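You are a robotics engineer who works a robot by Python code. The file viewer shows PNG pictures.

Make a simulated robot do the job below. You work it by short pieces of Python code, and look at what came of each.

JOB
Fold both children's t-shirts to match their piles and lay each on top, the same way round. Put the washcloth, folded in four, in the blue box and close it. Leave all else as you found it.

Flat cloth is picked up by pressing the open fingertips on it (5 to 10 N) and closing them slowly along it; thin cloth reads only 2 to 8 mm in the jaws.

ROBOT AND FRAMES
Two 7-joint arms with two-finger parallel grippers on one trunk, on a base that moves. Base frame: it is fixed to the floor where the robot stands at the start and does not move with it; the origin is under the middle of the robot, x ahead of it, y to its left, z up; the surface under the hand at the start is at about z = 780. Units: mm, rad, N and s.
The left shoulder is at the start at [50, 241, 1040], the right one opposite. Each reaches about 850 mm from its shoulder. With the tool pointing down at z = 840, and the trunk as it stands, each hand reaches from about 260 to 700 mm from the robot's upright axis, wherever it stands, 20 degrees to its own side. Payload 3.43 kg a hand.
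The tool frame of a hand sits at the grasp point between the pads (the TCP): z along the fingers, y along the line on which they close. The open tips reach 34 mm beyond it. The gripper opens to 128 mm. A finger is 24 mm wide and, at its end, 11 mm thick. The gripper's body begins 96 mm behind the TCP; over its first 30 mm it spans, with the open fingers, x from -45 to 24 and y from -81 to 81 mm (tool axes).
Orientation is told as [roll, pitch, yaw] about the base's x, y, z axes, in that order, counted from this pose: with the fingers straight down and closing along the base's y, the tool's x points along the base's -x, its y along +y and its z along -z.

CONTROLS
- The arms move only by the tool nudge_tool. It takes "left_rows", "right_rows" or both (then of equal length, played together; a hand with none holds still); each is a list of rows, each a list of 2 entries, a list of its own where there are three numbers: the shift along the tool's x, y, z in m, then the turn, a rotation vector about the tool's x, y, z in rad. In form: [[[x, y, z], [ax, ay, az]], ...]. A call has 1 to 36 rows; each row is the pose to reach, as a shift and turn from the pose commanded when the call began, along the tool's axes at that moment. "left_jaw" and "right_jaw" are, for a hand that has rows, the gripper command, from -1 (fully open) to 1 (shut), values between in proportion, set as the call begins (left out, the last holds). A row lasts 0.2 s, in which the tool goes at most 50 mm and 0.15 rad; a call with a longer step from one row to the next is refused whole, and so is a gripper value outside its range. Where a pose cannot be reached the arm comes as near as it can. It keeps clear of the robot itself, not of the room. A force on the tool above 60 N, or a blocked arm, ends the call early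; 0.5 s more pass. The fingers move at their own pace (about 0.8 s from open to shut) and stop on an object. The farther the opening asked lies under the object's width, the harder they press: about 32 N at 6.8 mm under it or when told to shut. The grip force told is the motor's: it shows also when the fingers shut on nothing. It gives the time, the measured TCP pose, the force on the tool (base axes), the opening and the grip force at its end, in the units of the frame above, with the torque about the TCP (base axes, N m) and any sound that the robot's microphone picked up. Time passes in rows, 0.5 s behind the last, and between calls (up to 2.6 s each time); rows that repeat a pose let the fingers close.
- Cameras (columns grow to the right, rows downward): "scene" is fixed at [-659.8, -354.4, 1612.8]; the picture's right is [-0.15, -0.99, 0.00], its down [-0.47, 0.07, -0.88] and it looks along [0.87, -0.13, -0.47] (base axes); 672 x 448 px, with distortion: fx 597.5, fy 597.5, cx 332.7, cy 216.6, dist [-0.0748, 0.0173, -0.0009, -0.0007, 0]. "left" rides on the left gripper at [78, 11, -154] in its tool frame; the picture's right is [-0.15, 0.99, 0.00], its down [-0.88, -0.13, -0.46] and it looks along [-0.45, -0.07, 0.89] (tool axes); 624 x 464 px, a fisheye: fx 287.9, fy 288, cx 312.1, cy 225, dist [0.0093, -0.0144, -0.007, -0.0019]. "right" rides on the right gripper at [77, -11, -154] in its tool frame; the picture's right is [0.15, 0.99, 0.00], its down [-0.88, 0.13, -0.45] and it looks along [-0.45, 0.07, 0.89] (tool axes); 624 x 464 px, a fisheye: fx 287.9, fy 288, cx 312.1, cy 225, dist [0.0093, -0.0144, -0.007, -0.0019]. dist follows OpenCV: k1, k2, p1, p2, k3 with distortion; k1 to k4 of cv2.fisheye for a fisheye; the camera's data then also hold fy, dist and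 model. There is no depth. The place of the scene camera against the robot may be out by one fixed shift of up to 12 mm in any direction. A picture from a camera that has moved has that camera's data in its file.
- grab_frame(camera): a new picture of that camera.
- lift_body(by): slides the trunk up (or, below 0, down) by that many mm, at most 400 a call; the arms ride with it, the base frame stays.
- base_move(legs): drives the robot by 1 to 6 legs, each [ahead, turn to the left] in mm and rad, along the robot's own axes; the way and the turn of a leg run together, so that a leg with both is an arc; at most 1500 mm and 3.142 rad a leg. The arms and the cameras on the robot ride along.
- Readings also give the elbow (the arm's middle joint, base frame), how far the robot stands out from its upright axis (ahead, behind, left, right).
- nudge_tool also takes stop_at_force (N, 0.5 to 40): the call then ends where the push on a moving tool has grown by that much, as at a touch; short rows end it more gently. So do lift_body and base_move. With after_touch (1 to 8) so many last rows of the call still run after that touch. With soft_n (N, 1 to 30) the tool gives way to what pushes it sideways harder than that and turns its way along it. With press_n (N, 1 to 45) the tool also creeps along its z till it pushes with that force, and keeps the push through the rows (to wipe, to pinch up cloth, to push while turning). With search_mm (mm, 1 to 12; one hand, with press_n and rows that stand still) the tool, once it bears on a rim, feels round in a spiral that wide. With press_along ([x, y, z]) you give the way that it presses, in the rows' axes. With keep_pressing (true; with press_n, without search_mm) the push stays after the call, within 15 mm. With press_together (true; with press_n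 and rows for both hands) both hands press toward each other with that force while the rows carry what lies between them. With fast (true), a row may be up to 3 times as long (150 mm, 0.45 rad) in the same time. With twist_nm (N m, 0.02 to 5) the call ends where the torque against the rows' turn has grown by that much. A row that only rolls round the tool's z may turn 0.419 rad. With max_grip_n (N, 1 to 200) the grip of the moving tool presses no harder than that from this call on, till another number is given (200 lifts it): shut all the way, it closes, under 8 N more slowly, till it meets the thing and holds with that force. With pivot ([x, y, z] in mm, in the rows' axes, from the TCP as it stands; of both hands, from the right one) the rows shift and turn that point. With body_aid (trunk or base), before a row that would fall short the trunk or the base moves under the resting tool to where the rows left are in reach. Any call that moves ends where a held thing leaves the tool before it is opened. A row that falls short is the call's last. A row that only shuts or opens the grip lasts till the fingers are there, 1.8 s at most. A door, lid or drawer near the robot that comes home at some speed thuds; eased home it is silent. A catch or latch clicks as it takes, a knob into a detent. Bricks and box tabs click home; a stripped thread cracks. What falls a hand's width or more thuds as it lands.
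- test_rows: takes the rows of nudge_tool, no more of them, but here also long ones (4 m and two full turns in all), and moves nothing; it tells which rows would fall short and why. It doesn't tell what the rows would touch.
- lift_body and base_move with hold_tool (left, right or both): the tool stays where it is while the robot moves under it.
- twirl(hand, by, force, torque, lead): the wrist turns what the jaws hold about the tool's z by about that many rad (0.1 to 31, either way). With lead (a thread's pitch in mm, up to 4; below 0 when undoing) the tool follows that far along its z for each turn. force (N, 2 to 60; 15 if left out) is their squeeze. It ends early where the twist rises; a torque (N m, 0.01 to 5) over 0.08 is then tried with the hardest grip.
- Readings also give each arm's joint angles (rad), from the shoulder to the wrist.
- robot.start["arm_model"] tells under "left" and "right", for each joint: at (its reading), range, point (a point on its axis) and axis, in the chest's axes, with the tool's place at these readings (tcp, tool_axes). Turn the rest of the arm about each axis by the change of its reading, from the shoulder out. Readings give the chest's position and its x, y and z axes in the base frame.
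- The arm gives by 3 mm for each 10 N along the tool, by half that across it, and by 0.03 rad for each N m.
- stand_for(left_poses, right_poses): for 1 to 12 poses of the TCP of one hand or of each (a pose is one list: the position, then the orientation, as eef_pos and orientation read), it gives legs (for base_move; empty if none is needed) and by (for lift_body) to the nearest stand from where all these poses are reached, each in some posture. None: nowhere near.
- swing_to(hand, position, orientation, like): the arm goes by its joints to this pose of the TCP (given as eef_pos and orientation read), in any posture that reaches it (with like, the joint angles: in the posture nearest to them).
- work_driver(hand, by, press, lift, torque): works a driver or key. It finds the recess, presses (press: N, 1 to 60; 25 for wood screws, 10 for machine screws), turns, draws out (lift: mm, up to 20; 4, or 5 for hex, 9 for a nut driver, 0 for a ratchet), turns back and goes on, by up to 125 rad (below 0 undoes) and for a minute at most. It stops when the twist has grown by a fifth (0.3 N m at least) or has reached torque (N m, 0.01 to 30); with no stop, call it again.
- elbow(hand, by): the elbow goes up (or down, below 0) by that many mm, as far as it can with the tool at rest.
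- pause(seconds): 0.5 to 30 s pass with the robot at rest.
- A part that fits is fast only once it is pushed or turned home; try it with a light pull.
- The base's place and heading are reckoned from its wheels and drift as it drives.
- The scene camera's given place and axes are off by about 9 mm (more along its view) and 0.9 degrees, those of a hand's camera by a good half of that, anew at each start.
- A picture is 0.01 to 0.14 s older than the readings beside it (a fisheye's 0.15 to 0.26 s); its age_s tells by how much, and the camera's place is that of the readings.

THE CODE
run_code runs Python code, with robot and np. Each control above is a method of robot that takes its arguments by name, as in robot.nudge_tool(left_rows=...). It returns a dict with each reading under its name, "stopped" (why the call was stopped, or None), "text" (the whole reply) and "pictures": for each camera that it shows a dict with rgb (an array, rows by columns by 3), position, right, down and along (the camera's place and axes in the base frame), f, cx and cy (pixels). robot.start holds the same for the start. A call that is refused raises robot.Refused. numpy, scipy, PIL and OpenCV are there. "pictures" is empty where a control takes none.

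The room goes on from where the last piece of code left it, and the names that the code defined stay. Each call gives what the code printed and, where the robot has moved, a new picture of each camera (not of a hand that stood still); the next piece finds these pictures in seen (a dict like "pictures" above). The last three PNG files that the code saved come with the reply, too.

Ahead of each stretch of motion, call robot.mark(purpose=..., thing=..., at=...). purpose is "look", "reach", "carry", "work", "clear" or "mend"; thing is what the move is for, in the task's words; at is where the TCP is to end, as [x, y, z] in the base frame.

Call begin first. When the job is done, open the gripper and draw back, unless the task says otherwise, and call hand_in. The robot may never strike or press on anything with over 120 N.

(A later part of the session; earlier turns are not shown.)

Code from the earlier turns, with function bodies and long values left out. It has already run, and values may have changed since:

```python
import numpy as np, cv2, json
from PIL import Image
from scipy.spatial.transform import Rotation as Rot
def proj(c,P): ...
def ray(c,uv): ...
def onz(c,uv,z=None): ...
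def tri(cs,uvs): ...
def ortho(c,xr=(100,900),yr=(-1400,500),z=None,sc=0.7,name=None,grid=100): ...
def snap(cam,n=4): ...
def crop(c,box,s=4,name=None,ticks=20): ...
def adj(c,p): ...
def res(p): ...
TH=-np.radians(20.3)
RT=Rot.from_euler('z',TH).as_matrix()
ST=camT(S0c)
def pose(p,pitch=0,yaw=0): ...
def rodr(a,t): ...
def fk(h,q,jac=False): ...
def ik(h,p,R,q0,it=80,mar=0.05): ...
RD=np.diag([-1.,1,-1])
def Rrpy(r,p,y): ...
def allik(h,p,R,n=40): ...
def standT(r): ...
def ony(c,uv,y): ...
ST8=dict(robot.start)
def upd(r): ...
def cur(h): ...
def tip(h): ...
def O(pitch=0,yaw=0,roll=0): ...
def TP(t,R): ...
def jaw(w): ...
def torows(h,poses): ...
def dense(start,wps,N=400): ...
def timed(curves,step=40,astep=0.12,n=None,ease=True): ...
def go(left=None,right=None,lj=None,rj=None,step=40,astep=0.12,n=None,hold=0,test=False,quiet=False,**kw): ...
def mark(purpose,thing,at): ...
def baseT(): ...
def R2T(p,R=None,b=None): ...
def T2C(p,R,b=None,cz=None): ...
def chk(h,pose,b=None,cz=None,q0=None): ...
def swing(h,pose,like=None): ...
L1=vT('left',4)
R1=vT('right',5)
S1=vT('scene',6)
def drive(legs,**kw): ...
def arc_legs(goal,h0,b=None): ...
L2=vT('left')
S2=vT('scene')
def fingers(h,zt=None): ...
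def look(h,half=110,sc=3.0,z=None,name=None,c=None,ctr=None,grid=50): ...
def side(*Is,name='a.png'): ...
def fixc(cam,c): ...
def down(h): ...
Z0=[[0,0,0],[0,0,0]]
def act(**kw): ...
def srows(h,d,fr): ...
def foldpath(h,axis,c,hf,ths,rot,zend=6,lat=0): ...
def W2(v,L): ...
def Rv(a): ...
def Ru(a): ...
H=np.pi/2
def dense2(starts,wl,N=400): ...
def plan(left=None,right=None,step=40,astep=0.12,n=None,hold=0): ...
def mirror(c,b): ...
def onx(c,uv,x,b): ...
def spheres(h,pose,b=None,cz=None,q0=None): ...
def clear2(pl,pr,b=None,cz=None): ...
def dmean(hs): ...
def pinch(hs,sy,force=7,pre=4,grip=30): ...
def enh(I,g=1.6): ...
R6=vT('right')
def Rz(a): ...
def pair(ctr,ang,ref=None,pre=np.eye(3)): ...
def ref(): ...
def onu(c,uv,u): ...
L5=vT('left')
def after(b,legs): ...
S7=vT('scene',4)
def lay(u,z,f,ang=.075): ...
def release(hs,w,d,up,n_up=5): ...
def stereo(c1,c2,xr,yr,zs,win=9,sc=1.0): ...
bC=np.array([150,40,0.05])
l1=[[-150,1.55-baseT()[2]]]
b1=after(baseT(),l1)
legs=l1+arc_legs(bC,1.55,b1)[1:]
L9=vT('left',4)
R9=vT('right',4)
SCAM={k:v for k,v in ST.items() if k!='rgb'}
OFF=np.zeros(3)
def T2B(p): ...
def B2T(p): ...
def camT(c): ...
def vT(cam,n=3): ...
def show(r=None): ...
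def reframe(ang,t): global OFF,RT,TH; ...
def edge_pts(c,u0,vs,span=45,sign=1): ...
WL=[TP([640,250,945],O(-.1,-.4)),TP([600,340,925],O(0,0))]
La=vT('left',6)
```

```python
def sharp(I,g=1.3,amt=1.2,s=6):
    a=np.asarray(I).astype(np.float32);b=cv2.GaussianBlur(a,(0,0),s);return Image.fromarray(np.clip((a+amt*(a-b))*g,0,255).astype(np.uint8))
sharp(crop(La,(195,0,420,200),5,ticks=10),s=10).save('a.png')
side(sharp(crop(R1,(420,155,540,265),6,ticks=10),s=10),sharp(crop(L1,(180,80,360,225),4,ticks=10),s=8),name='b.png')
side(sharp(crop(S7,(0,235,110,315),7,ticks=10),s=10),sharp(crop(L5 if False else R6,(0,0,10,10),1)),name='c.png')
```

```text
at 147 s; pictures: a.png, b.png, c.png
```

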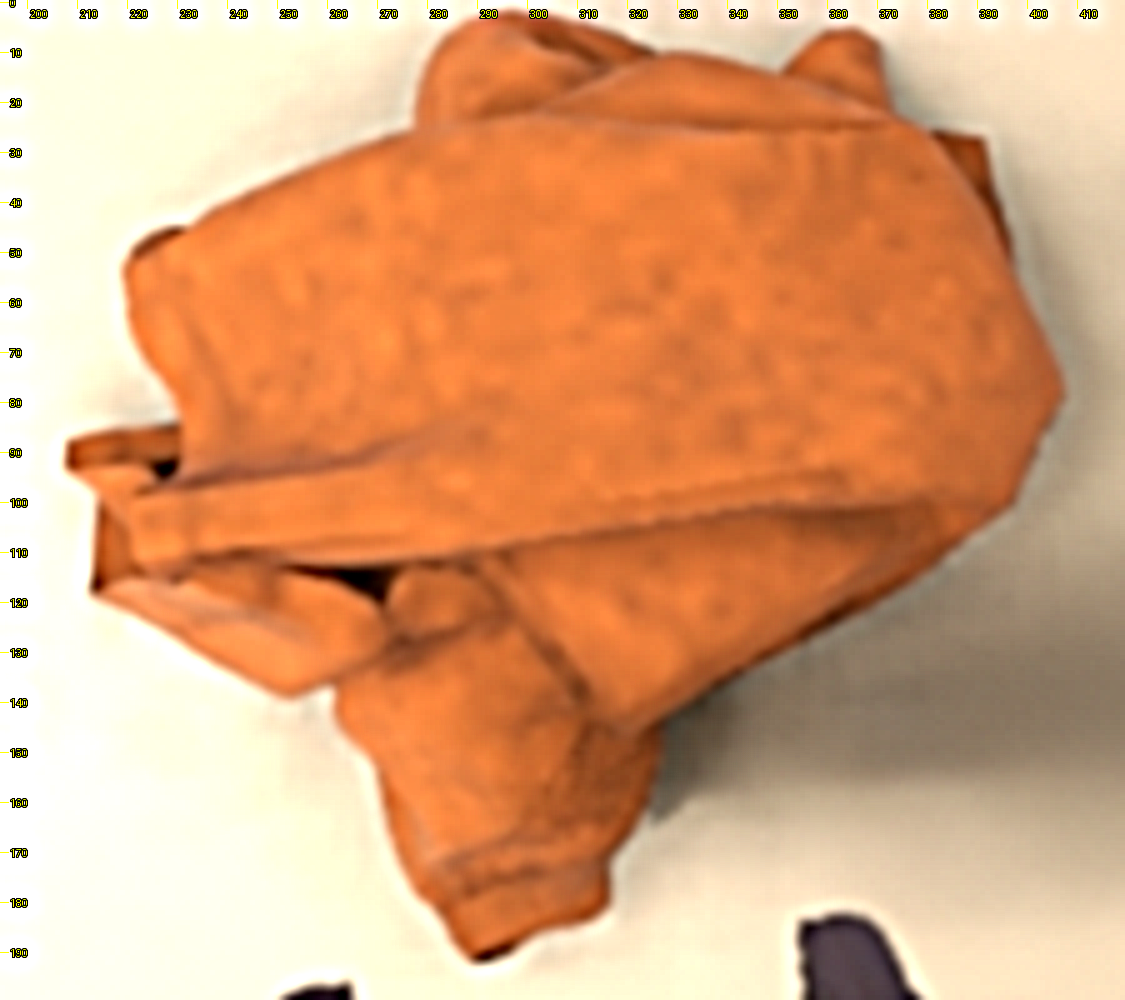

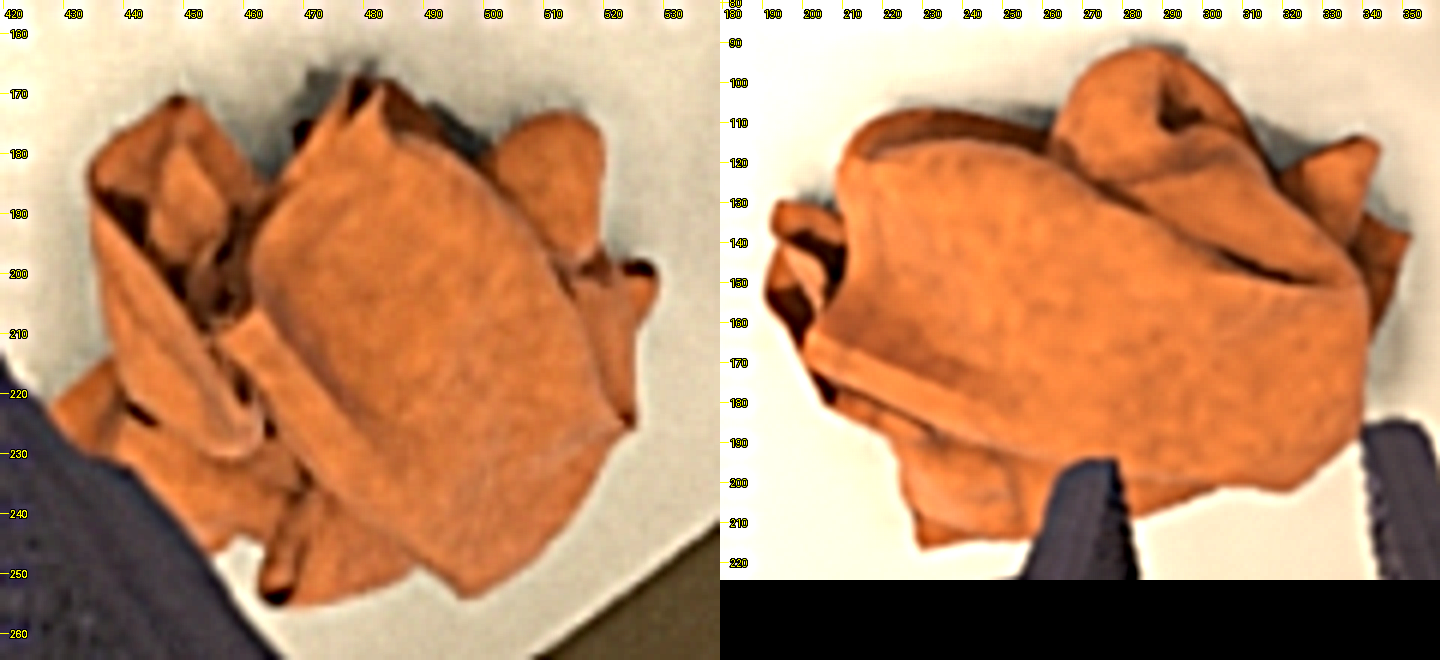

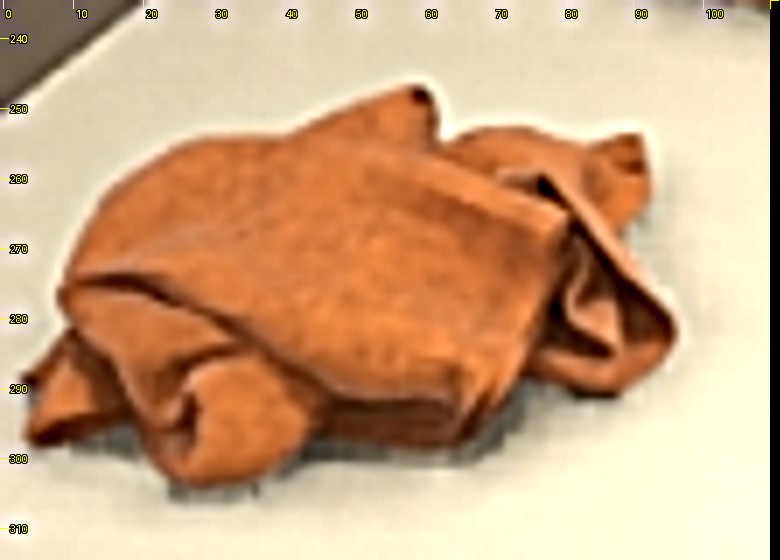

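```python
print('corner',tri([La,S7,R1,L1],[(220,105),(78.5,266),(456,210),(201,166)]))
print('edge mid',tri([La,R1],[(290,110),(481,242)]))
print('hem other',tri([La,S7,R1,L1],[(220,52),(64,291),(481,170),(213,118)]))
print('tip',tri([La,S7,L1],[(290,191),(89,254),(229,216)]))
print('knob',tri([La,S7,R1],[(322,146),(58,247.5),(463,253)]))
```

```text
corner (array([521.36, 262.32, 833.25]), [1.5942128808024232, 4.750225074511997, 5.772709277620115, 3.6341324311467704])
edge mid (array([534.85, 331.34, 853.25]), [2.3403377591739796, 2.3403377591739964])
hem other (array([460.38, 265.42, 804.04]), [1.722560667459729, 7.7807776643331055, 5.688827249741576, 2.3498237561247817])
tip (array([629.82, 308.34, 797.04]), [3.363802890256974, 1.8505381679774189, 4.548338837416354])
knob (array([577.06, 354.1 , 838.95]), [0.28599365626770956, 4.977507068635852, 4.997733989757184])
at 147 s; pictures: none, as the robot has not moved
```

```python
OL=O(-.25,-H)
WL=[TP([545,285,915],O(-.15,-1.0)),TP([524,272,878],OL)]
print(chk('left',WL[-1]),chk('left',TP([524,272,824],OL)))
mark('reach','orange t-shirt',TP([524,272,824],OL)[0])
r=go(WL,lj=32)
Lb=vT('left',5)
side(look('left',c=Lb,z=835,half=90,sc=4),sharp(crop(Lb,(220,60,400,240),4,ticks=10),s=8))
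```

```text
(array([ 2.11,  1.24, -1.82,  2.16,  2.01, -1.49, -0.66]), np.float64(0.0), np.float64(0.0), array([155., 528.,  57.])) (array([ 2.02,  1.26, -1.91,  2.21,  1.89, -1.37, -0.67]), np.float64(0.0), np.float64(0.0), array([154., 531.,  43.]))
left tip [524.3 271.4 878.1] rpy [ 0.   -0.25 -1.57] w 32.0 g 0.1 F [ 0.9 -0.4  0.8] q [ 1.89  1.24 -1.57  2.17  1.97 -1.56 -0.62] elb [ 336.  564. 1078.]
right tip [ 717.5 -118.2  949.3] rpy [ 0.   -0.2   1.44] w 41.7 g 0.0 F [-0.2 -0.5  0.5] q [ 2.2   0.52 -2.06  1.3   2.26 -1.45 -0.79] elb [ 465. -342. 1197.]
base [177.05  32.57   0.01] chest z 1041.4 t 151.1
at 151 s; pictures: scene, left, a.png
```

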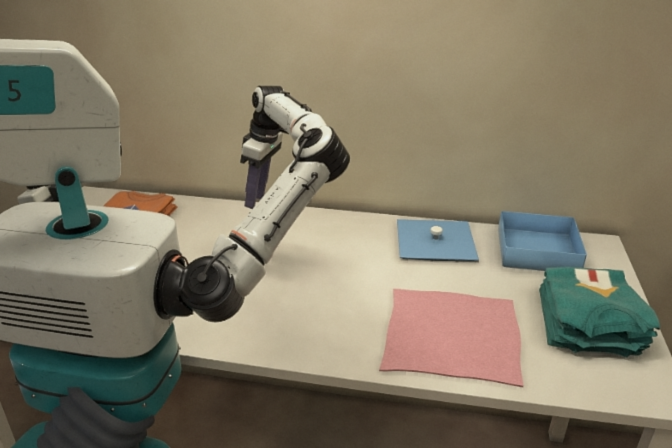

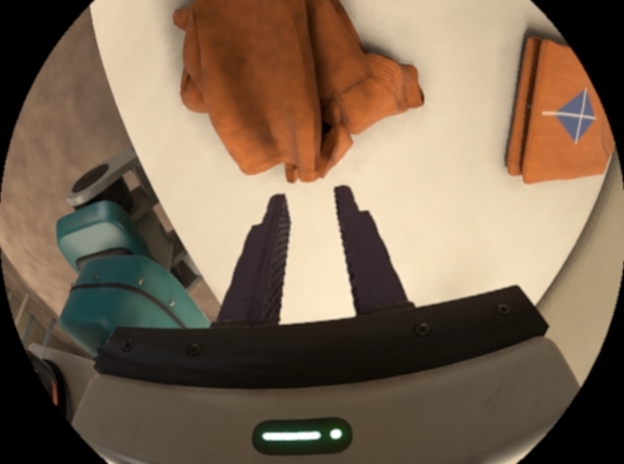

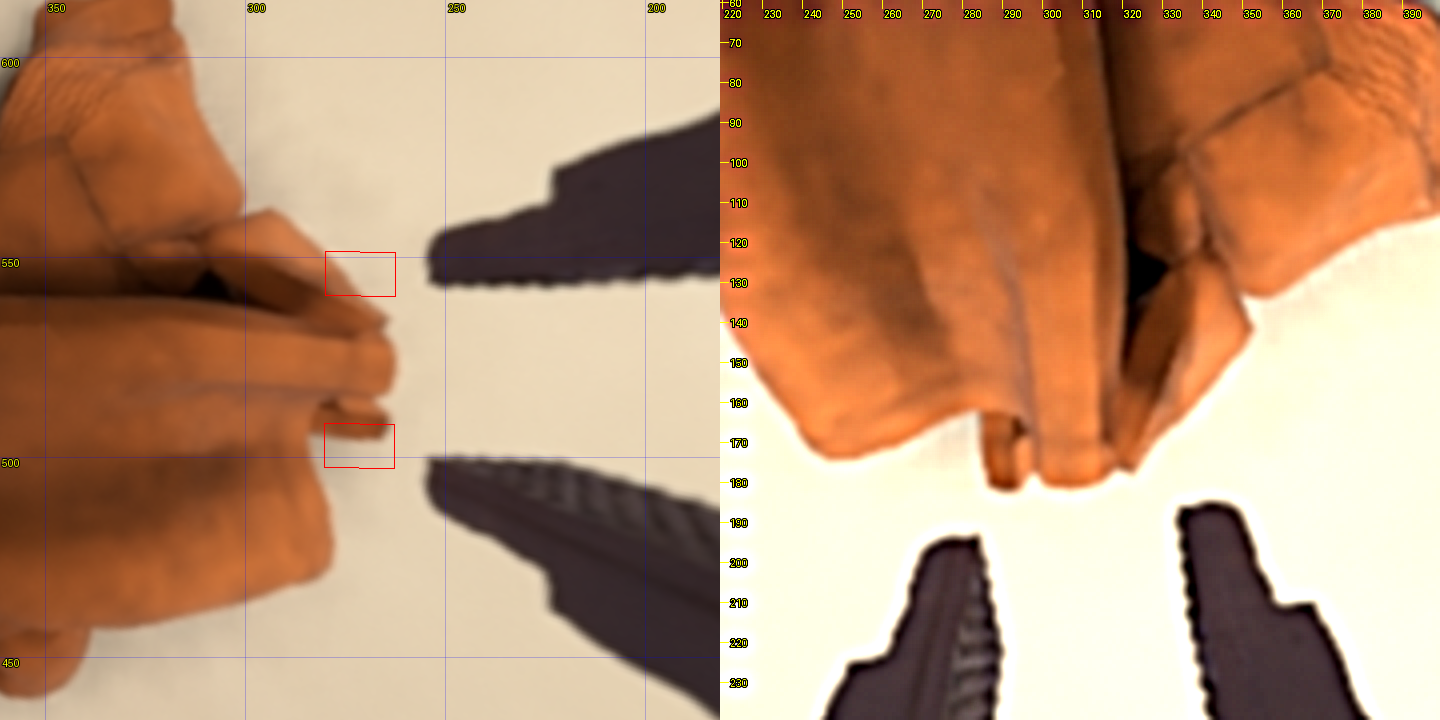

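```python
r=go([TP([523,276,822],OL)],step=20,quiet=True)
r=act(left_rows=[Z0],left_jaw=1,max_grip_n=200)
```

```text
left tip [523.1 275.8 821.9] rpy [ 0.   -0.26 -1.57] w 5.1 g 32.1 F [-1.1 -2.1  1.4] q [ 1.81  1.29 -1.68  2.22  1.85 -1.42 -0.67] elb [ 325.  569. 1064.]
right tip [ 717.5 -118.1  949.3] rpy [ 0.   -0.2   1.44] w 41.7 g 0.0 F [-0.3 -0.9 -0.1] q [ 2.2   0.52 -2.06  1.3   2.26 -1.45 -0.79] elb [ 465. -342. 1198.]
base [177.05  32.57   0.01] chest z 1042.0 t 153.5
at 154 s; pictures: scene, left
```

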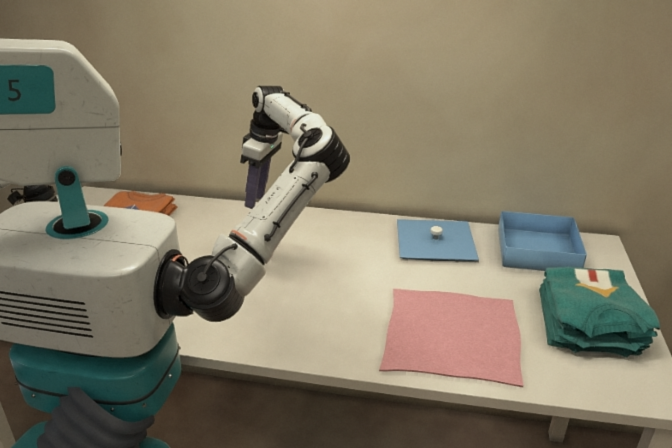

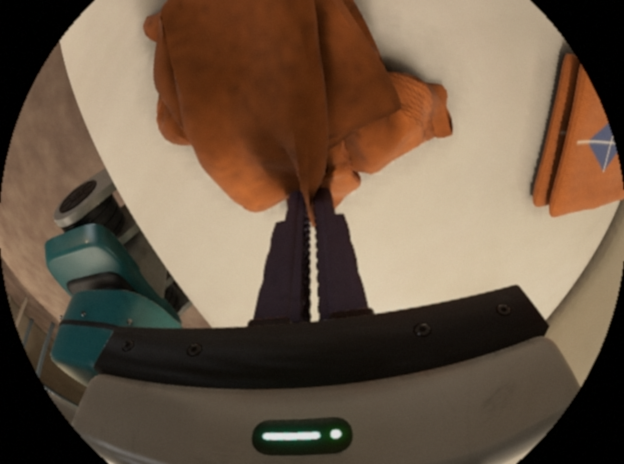

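```python
WL=[TP([530,300,930],O(-.35,-H)),TP([555,270,1080],O(-.6,-1.45)),TP([600,150,1240],O(-.95,-1.3)),TP([640,10,1335],O(-1.2,-1.2))]
WR=[TP([690,-150,955],O(-.4,1.4)),TP([620,-200,965],O(-.7,1.25)),TP([550,-235,985],O(-1.05,1.1)),TP([510,-250,1000],O(-1.33,1.0))]
for a_,b_ in zip(WL,WR):print(clear2(a_,b_))
go(WL,WR,step=35,test=True)
```

```text
clear 441 (13,13) L [ 2.16  1.31 -1.75  2.03  2.14 -1.61 -0.8 ] 0 R [ 2.    0.84 -1.69  1.5   2.1  -1.49 -0.7 ] 0 lowest 1041
clear 462 (12,13) L [ 2.27  1.17 -1.58  1.7   2.39 -1.7  -0.66] 0 R [ 2.08  1.34 -1.73  1.88  2.22 -1.3  -0.67] 0 lowest 1031
clear 437 (12,13) L [ 2.29  0.88 -1.39  1.45  2.46 -1.45 -0.36] 0 R [ 2.25  1.87 -1.83  2.14  2.34 -1.21 -0.75] 0 lowest 940
clear 415 (12,13) L [ 2.28  0.56 -1.28  1.31  2.28 -1.11 -0.12] 0 R [ 2.39  2.25 -1.89  2.26  2.4  -1.22 -0.82] 0 lowest 854
20 rows: every row is in reach
at 157 s; pictures: scene
```

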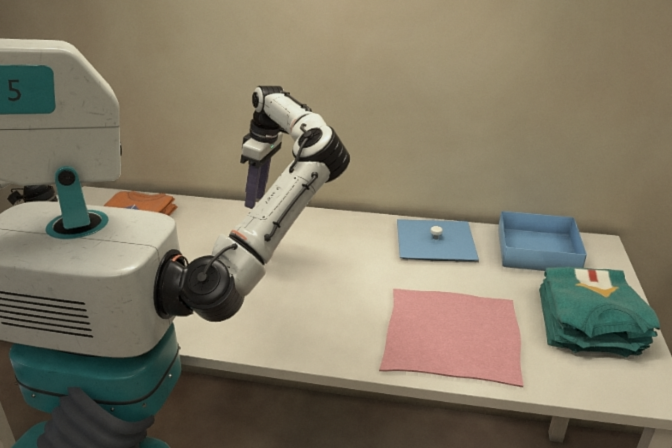

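```python
WR=[TP([700,-140,955],O(-.4,1.35)),TP([670,-170,965],O(-.7,1.2)),TP([635,-195,985],O(-1.0,1.1)),TP([610,-210,1000],O(-1.2,1.0))]
for a_,b_ in zip(WL,WR):print(clear2(a_,b_))
mark('work','orange t-shirt',WL[-1][0])
r=go(WL,WR,step=35,rj=110)
```

```text
clear 433 (13,13) L [ 2.16  1.31 -1.75  2.03  2.14 -1.61 -0.8 ] 0 R [ 2.    0.81 -1.69  1.48  2.09 -1.46 -0.64] 0 lowest 1041
clear 438 (13,13) L [ 2.27  1.17 -1.58  1.7   2.39 -1.7  -0.66] 0 R [ 2.01  1.17 -1.7   1.77  2.18 -1.22 -0.61] 0 lowest 1032
clear 402 (12,13) L [ 2.29  0.88 -1.39  1.45  2.46 -1.45 -0.36] 0 R [ 2.05  1.52 -1.77  1.98  2.32 -1.   -0.72] 0 lowest 993
clear 372 (12,13) L [ 2.28  0.56 -1.28  1.31  2.28 -1.11 -0.12] 0 R [ 2.18  1.77 -1.91  2.13  2.37 -0.88 -0.78] 0 lowest 960
left tip [ 639.9    8.4 1334.5] rpy [ 0.  -1.2 -1.2] w 4.7 g 32.3 F [-1.7  0.9  0. ] q [ 2.32  0.56 -1.35  1.31  2.33 -1.08 -0.14] elb [ 421.  426. 1231.]
right tip [ 609.8 -209.8 1000.3] rpy [-0.01 -1.2   1.01] w 110.4 g 0.1 F [ 1.3 -0.3 -1.8] q [ 2.28  1.78 -1.98  2.14  2.34 -0.91 -0.75] elb [ 203. -514. 1004.]
base [177.05  32.57   0.01] chest z 1041.2 t 161.1
at 161 s; pictures: scene, right, left
```

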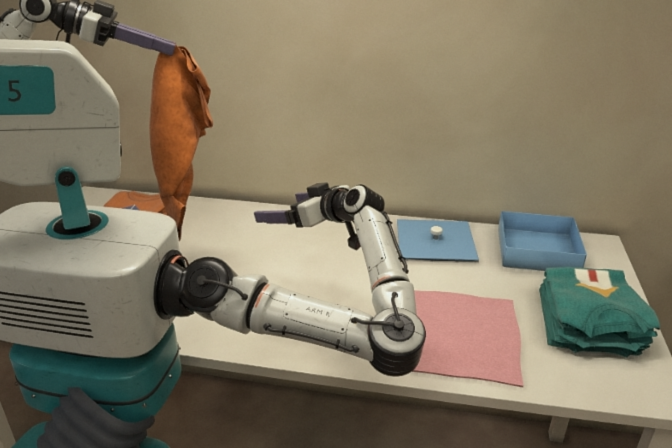

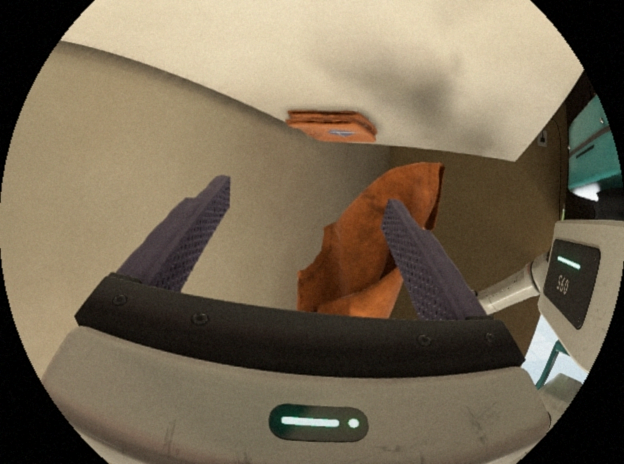

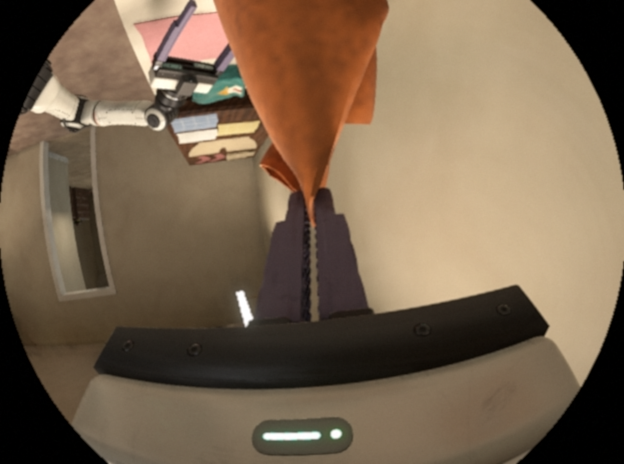

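```python
Lc=vT('left',5);Rc=vT('right',6);Sc=vT('scene',8)
side(sharp(crop(Sc,(130,30,235,250),5,ticks=20),s=8),sharp(crop(Rc,(280,145,460,330),5,ticks=20),1.8,s=8).rotate(180))
sharp(crop(Lc,(200,0,400,230),4),s=8).rotate(180).save('b.png')
print(tri([Sc,Rc],[(181,238),(443,164)]))
```

```text
(array([537.36,  -4.55, 931.47]), [5.289897735957525, 5.28989773595771])
at 164 s; pictures: a.png, b.png
```

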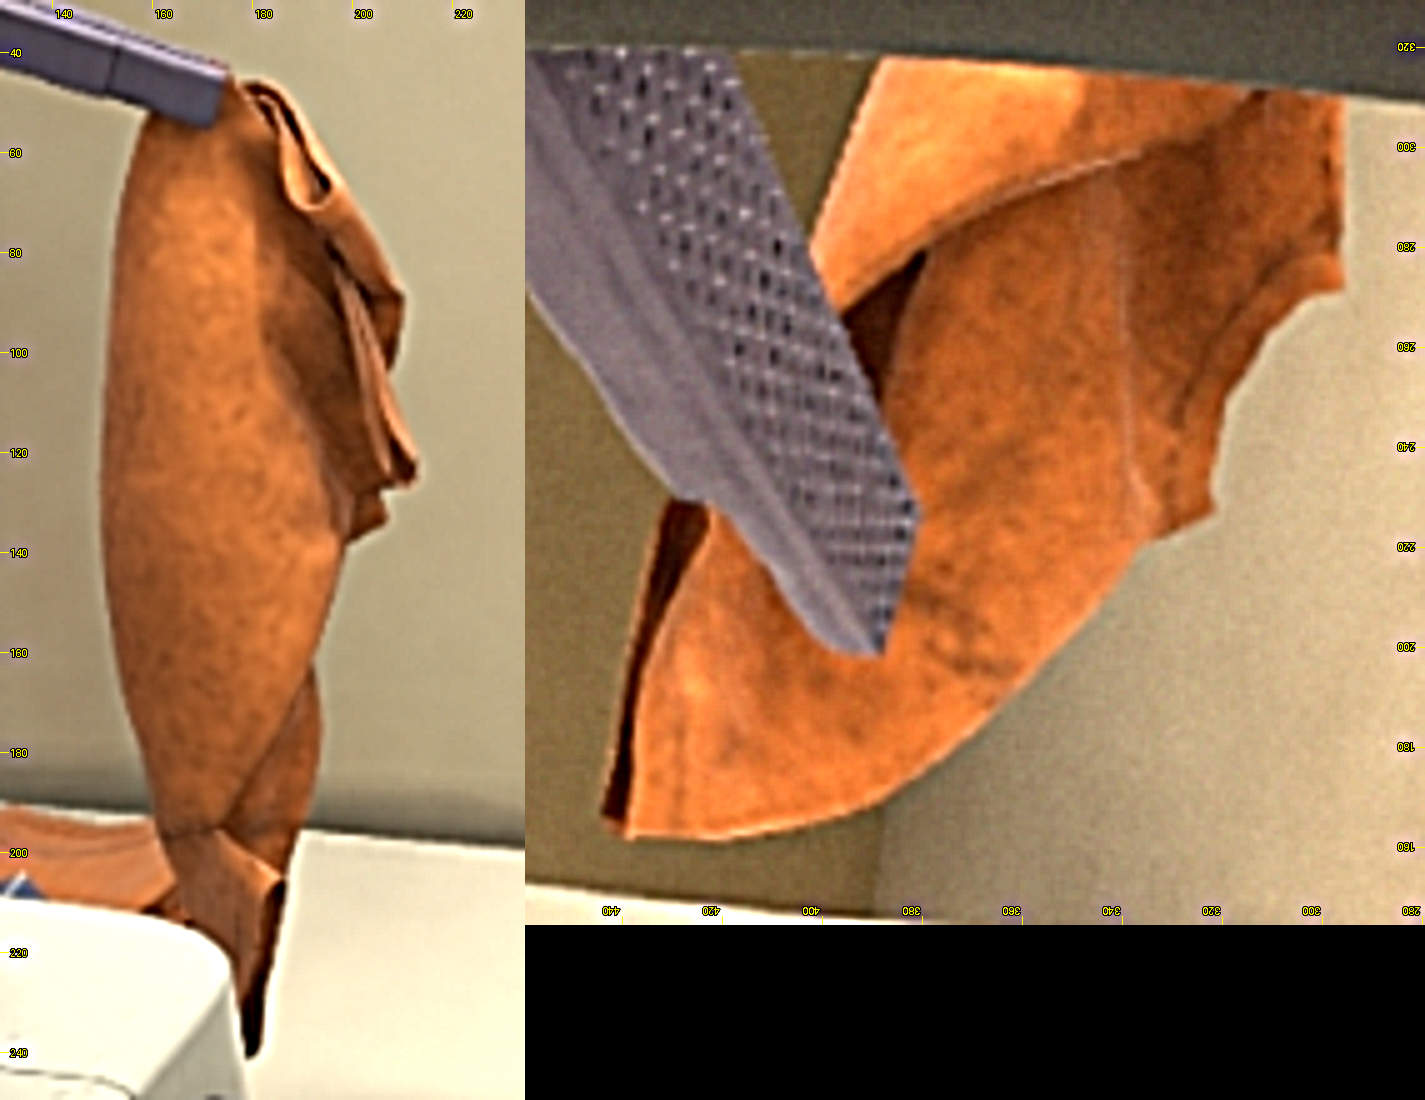

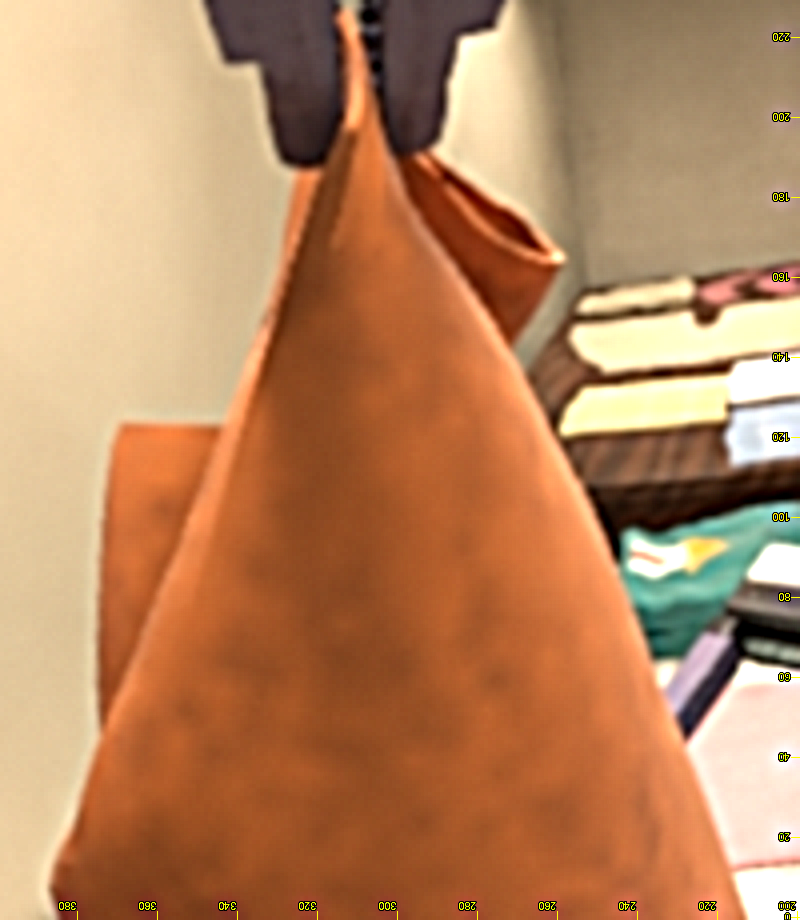

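```python
WR=[TP([650,-235,1170],O(-1.3,1.25))]
print(clear2(cur('left'),WR[0]))
mark('look','orange t-shirt',WR[0][0])
r=go(right=WR,rj=128)
Rd=vT('right',6)
sharp(crop(Rd,(180,20,480,330),3,ticks=20),1.6,s=6).rotate(180).save('a.png')
```

```text
clear 269 (12,13) L [ 2.28  0.55 -1.29  1.3   2.28 -1.11 -0.12] 0 R [ 2.1   1.34 -1.56  1.47  2.72 -1.32 -0.9 ] 0 lowest 1035
left tip [ 639.9    8.6 1334.2] rpy [ 0.  -1.2 -1.2] w 4.7 g 31.8 F [-0.9 -0.6  0.1] q [ 2.32  0.56 -1.35  1.31  2.33 -1.08 -0.14] elb [ 421.  426. 1231.]
right tip [ 650.7 -235.7 1169.2] rpy [ 0.   -1.31  1.25] w 127.9 g 0.1 F [-0.1  0.9 -0.5] q [ 2.41  1.33 -1.94  1.48  2.83 -1.29 -0.98] elb [ 301. -504. 1104.]
base [177.05  32.57   0.01] chest z 1041.5 t 166.2
at 167 s; pictures: scene, right, a.png
```

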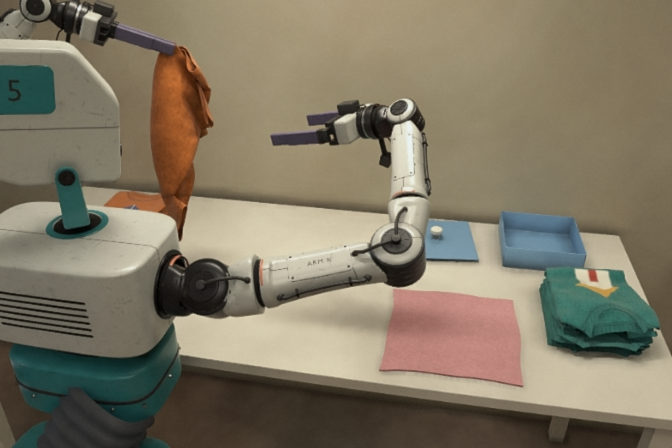

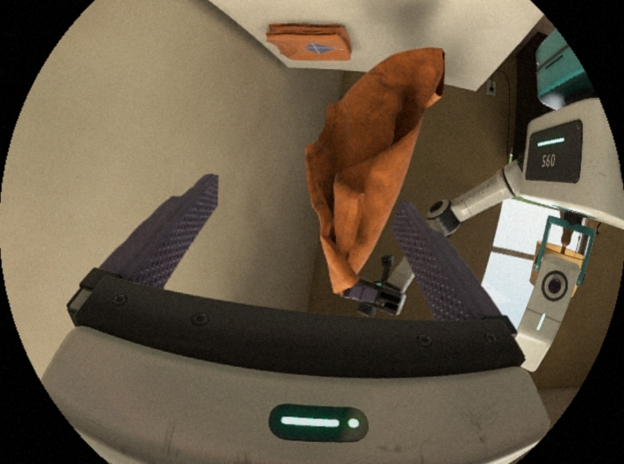

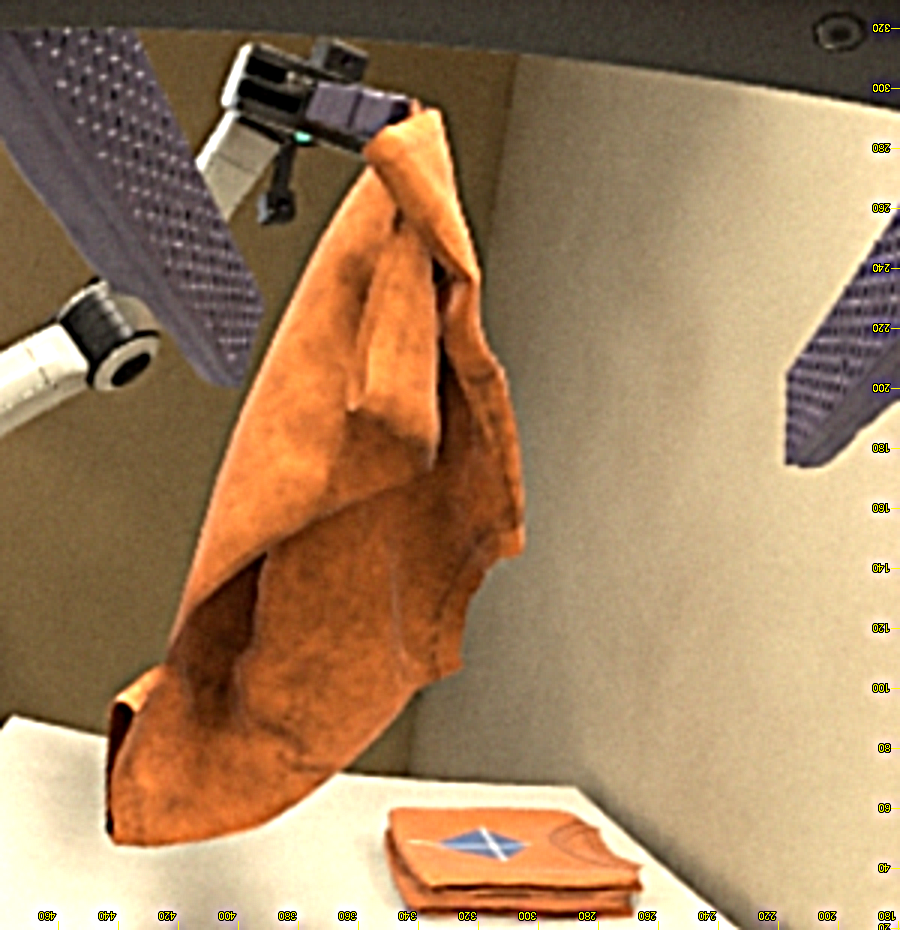

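```python
print('neck up',tri([Rc,Rd],[(296.5,272),(304,146)]))
print('neck low',tri([Rc,Rd],[(322,227),(324,107)]))
print('sh low',tri([Rc,Rd],[(362,195),(369,72)]))
print('tip',tri([Rc,Rd],[(440,162),(441,48)]))
print('hemA',tri([Sc,Rd],[(207,134),(332,174)]),'hemB',tri([Sc,Rd],[(213,124),(332,183)]),tri([Sc,Rd],[(213,124),(358,194)]))
print('cuff',tri([Sc,Rd],[(192,71),(356,279)]),'corner',tri([Sc,Rd],[(210,89),(319,237)]))
print('left view',tri([Lc,Rd],[(372,123),(318,237)]))
sharp(crop(Rd,(290,130,400,305),6,ticks=10),1.6,s=8).rotate(180).save('a.png')
```

```text
neck up (array([ 732.39,    1.62, 1116.02]), [1.4658236288951823, 1.4658236288953779])
neck low (array([ 721.31,   46.09, 1041.64]), [1.8389248409779448, 1.8389248409777776])
sh low (array([649.73,  16.99, 980.76]), [1.8014239495924351, 1.8014239495925182])
tip (array([540.57,   5.31, 922.3 ]), [0.857361506811094, 0.8573615068108992])
hemA (array([ 672.59,  -36.65, 1145.17]), [6.836346981626097, 6.83634698162583]) hemB (array([ 670.73,  -52.24, 1163.32]), [0.3901421750567959, 0.3901421750563529]) (array([ 633.98,  -66.69, 1173.9 ]), [3.7530894536615316, 3.75308945366187])
cuff (array([ 617.4 ,  -37.49, 1295.46]), [2.5461528952419714, 2.546152895241816]) corner (array([ 678.13,  -49.14, 1240.98]), [1.2478634469244627, 1.2478634469241479])
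left view (array([ 694.52,   18.7 , 1268.3 ]), [10.74307084790167, 10.743070847902116])
at 167 s; pictures: a.png
```

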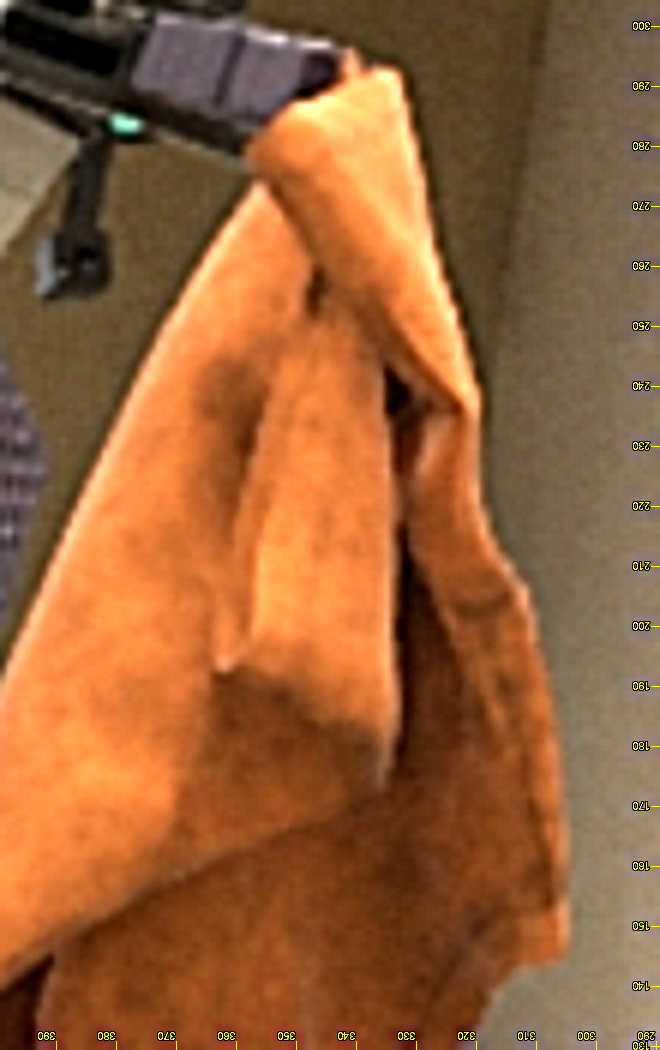

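```python
def onv(c,uv,v):
    d=ray(c,uv);t=(v-c['position'][1])/d[:,1];return c['position']+d*t[:,None]
for v in(-10,-30,-50):print(v,onv(Rd,[(323,200),(311,205),(305,150),(314,170)],v).round().tolist())
WR=[TP([712,-125,1185],O(-1.5,1.62))]
print(clear2(cur('left'),WR[0]));go(right=WR,test=True)
mark('reach','orange t-shirt',TP([700,-10,1185],O(-1.5,1.62))[0])
r=go(right=WR,rj=44,step=30)
Re=vT('right',6)
sharp(crop(Re,(200,40,440,330),3,ticks=10),1.6,s=6).rotate(180).save('a.png')
```

```text
-10 [[688.0, -10.0, 1192.0], [706.0, -10.0, 1203.0], [728.0, -10.0, 1122.0], [709.0, -10.0, 1150.0]]
-30 [[684.0, -30.0, 1190.0], [701.0, -30.0, 1200.0], [721.0, -30.0, 1123.0], [704.0, -30.0, 1150.0]]
-50 [[680.0, -50.0, 1188.0], [695.0, -50.0, 1198.0], [715.0, -50.0, 1124.0], [698.0, -50.0, 1149.0]]
clear 195 (12,13) L [ 2.28  0.55 -1.29  1.31  2.28 -1.11 -0.12] 0 R [ 1.68  0.82 -1.15  1.01  2.81 -1.5  -1.1 ] 0 lowest 1022
6 rows: every row is in reach
left tip [ 640.4    8.5 1334.1] rpy [ 0.  -1.2 -1.2] w 4.7 g 31.9 F [-1.  -1.2 -0.3] q [ 2.32  0.56 -1.35  1.31  2.33 -1.09 -0.14] elb [ 422.  425. 1231.]
right tip [ 711.4 -125.2 1184.3] rpy [ 0.06 -1.5   1.56] w 44.1 g 0.0 F [ 2.  -0.3  0. ] q [ 1.67  0.83 -1.13  1.02  2.8  -1.49 -1.09] elb [ 456. -421. 1072.]
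base [177.05  32.57   0.01] chest z 1041.3 t 168.6
at 170 s; pictures: scene, right, a.png
```

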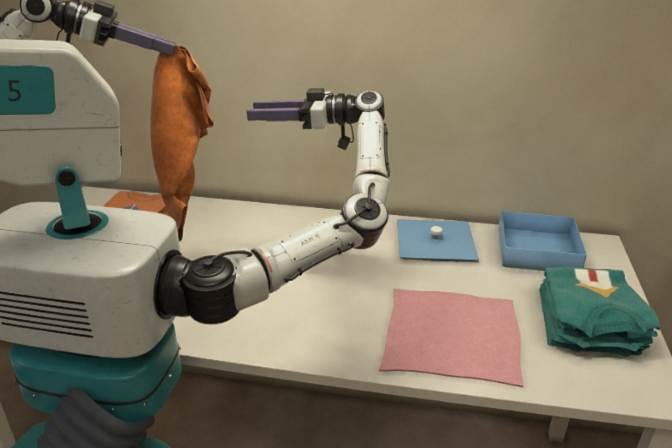

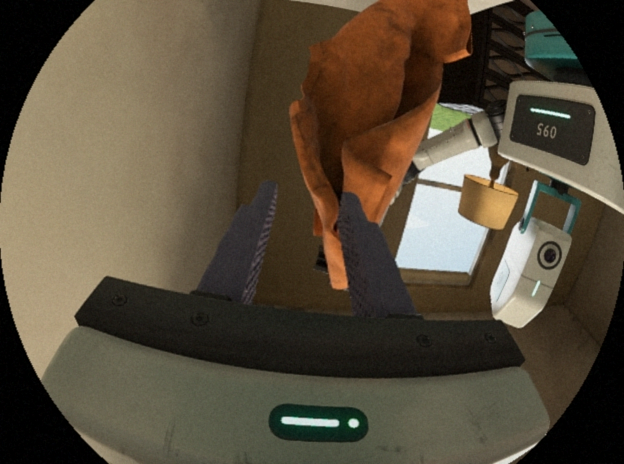

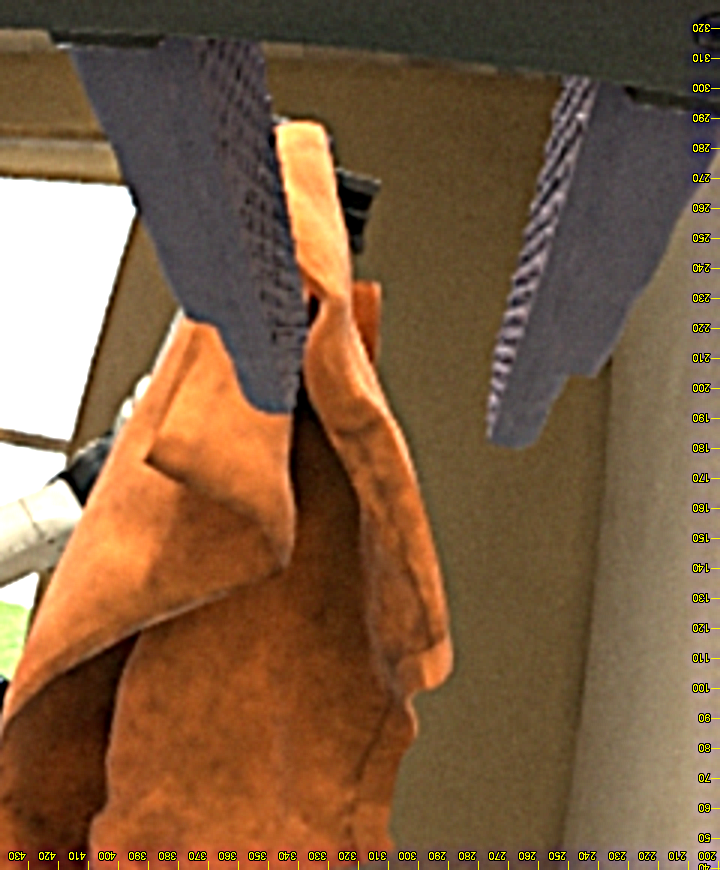

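```python
print('seam',tri([Rd,Re],[(315.5,204),(315,189)]),'seam near side',tri([Rd,Re],[(323,201),(327,186)]))
print('neck',tri([Rd,Re],[(304.5,147),(291,103)]))
print('hemB',tri([Rd,Re],[(332,183),(342,156)]),'hemC',tri([Rd,Re],[(360,194),(389,176)]))
for v in(-45,-30,-15):print(v,onv(Re,[(327,186),(307,188),(342,186),(320,160),(299,160),(342,160)],v)[:,[0,2]].round().tolist())
```

```text
seam (array([ 695.09,  -28.86, 1199.51]), [1.6871904160318183, 1.687190416031636]) seam near side (array([ 683.85,  -33.63, 1193.06]), [2.028430791209318, 2.0284307912094373])
neck (array([ 732.15,    0.08, 1116.69]), [0.08662120741925067, 0.08662120741921386])
hemB (array([ 674.38,  -31.62, 1163.13]), [0.8970220102782702, 0.89702201027794]) hemC (array([ 630.63,  -58.45, 1170.3 ]), [0.29036093971367816, 0.2903609397133405])
-45 [[686.0, 1192.0], [706.0, 1197.0], [672.0, 1190.0], [697.0, 1167.0], [717.0, 1170.0], [676.0, 1164.0]]
-30 [[684.0, 1196.0], [704.0, 1201.0], [668.0, 1194.0], [695.0, 1170.0], [716.0, 1173.0], [673.0, 1167.0]]
-15 [[681.0, 1200.0], [703.0, 1205.0], [665.0, 1198.0], [694.0, 1172.0], [716.0, 1175.0], [670.0, 1169.0]]
at 170 s; pictures: none, as the robot has not moved
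```

```python
Rg=Rv(-.3)@O(-1.5,1.6)
WR=[TP([699,-62,1201],Rg),TP([697,-3,1201],Rg)]
go(right=WR,step=18,test=True)
r=go(right=WR,rj=36,step=18)
Rf=vT('right',3)
sharp(crop(Rf,(200,40,440,330),3,ticks=10),1.6,s=6).rotate(180).save('a.png')
```

```text
10 rows: every row is in reach
left tip [ 640.4    8.4 1334.1] rpy [ 0.  -1.2 -1.2] w 4.7 g 31.7 F [-1.9 -1.5 -0.5] q [ 2.32  0.56 -1.35  1.31  2.33 -1.08 -0.14] elb [ 421.  426. 1231.]
right tip [ 697.7   -2.8 1201.2] rpy [-1.31 -1.26  2.9 ] w 35.9 g 0.1 F [ 1.1 -0.5  0.4] q [ 1.51  0.66 -0.83  1.32  2.46 -1.2  -1.1 ] elb [ 487. -384. 1041.]
base [177.05  32.57   0.01] chest z 1041.8 t 172.8
at 173 s; pictures: scene, right, a.png
```

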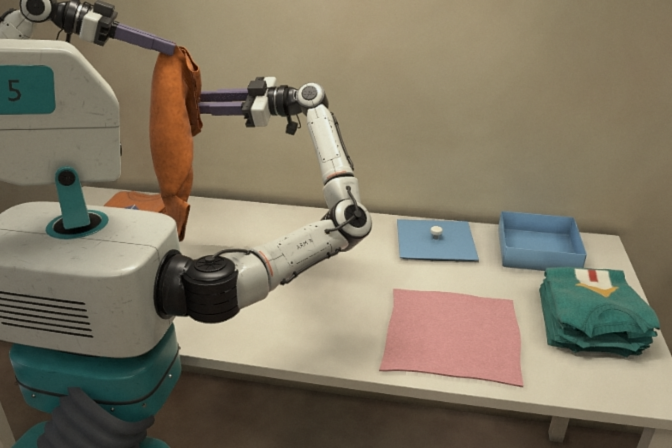

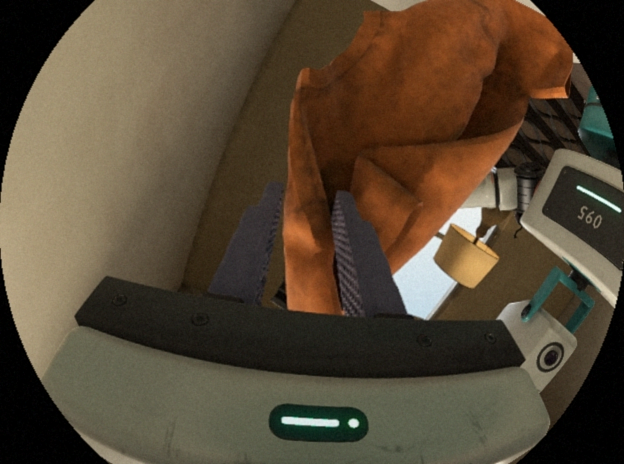

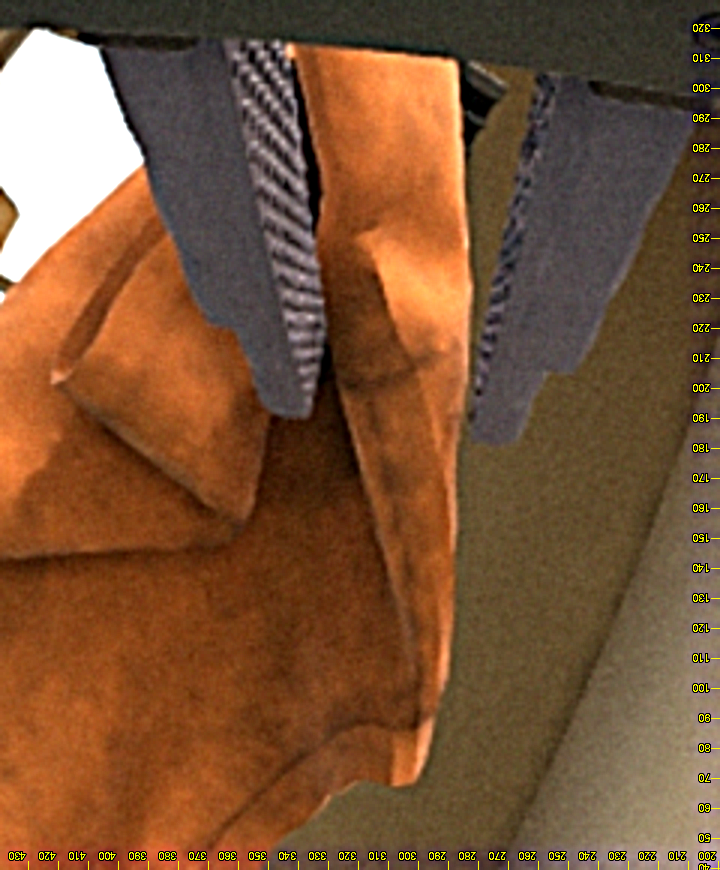

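```python
print(proj(Rf,np.array([[732,0,1117],[695,-29,1199.5],[683.8,-33.6,1193],[674.4,-31.6,1163],[630.6,-58.5,1170.3]])))
Sf=vT('scene',4)
print('hemB',tri([Sf,Rf],[(201,127),(357,154)]),'hemC',onv(Rf,[(420,203)],-40))
for v in(-30,-15,0):print(v,onv(Rf,[(302,69),(305,205),(327,200),(284,208)],v)[:,[0,2]].round().tolist())
side(crop(Sc,(150,30,260,150),5),crop(Sf,(150,30,260,150),5))
```

```text
[[315.79  69.98]
 [314.36 214.91]
 [336.08 215.76]
 [372.25 178.26]
 [439.62 234.52]]
hemB (array([ 684.74,  -16.82, 1152.25]), [3.018254155237638, 3.018254155238054]) hemC [[ 642.37  -40.   1161.82]]
-30 [[739.0, 1124.0], [703.0, 1196.0], [693.0, 1187.0], [714.0, 1203.0]]
-15 [[740.0, 1122.0], [701.0, 1200.0], [689.0, 1191.0], [712.0, 1208.0]]
0 [[740.0, 1120.0], [698.0, 1205.0], [685.0, 1195.0], [711.0, 1213.0]]
at 173 s; pictures: a.png
```

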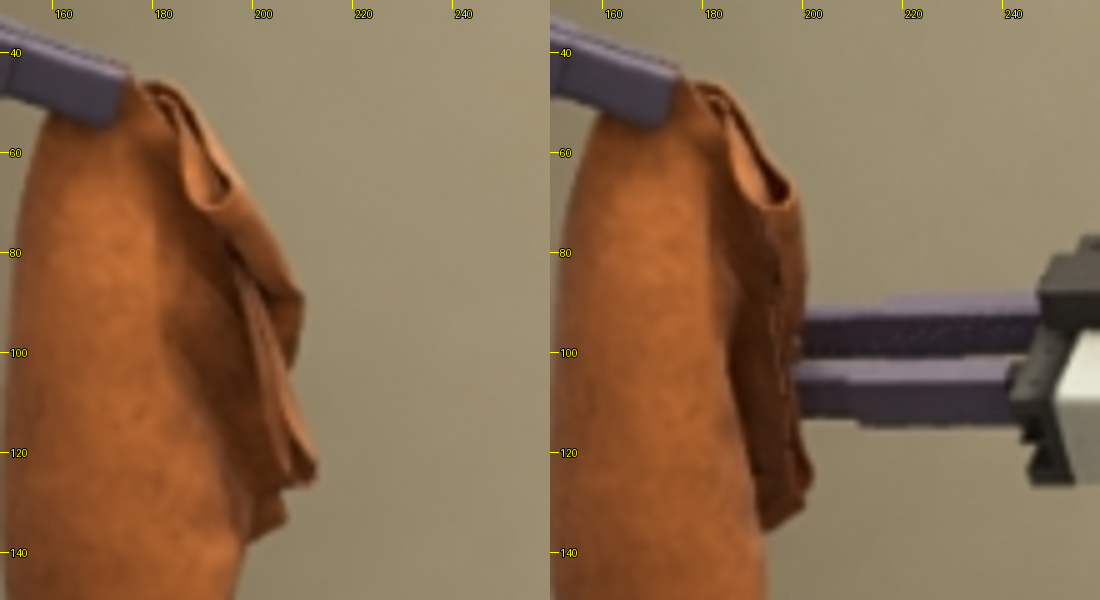

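```python
r=go(right=[TP([703,22,1203],Rg)],n=4,quiet=True)
r=act(right_rows=[Z0],right_jaw=1)
Rf=vT('right',3)
sharp(crop(Rf,(200,40,440,330),3,ticks=10),1.6,s=6).rotate(180).save('a.png')
```

```text
left tip [ 640.6    8.5 1334.1] rpy [ 0.  -1.2 -1.2] w 4.7 g 32.3 F [-1.5 -1.7 -0.4] q [ 2.32  0.56 -1.35  1.31  2.33 -1.08 -0.14] elb [ 421.  426. 1231.]
right tip [ 702.7   21.9 1202.9] rpy [-1.31 -1.26  2.91] w 3.1 g 32.5 F [ 0.8 -0.5  1.3] q [ 1.54  0.62 -0.87  1.31  2.45 -1.15 -1.1 ] elb [ 496. -371. 1047.]
base [177.05  32.57   0.01] chest z 1041.6 t 175.5
at 177 s; pictures: scene, right, a.png
```

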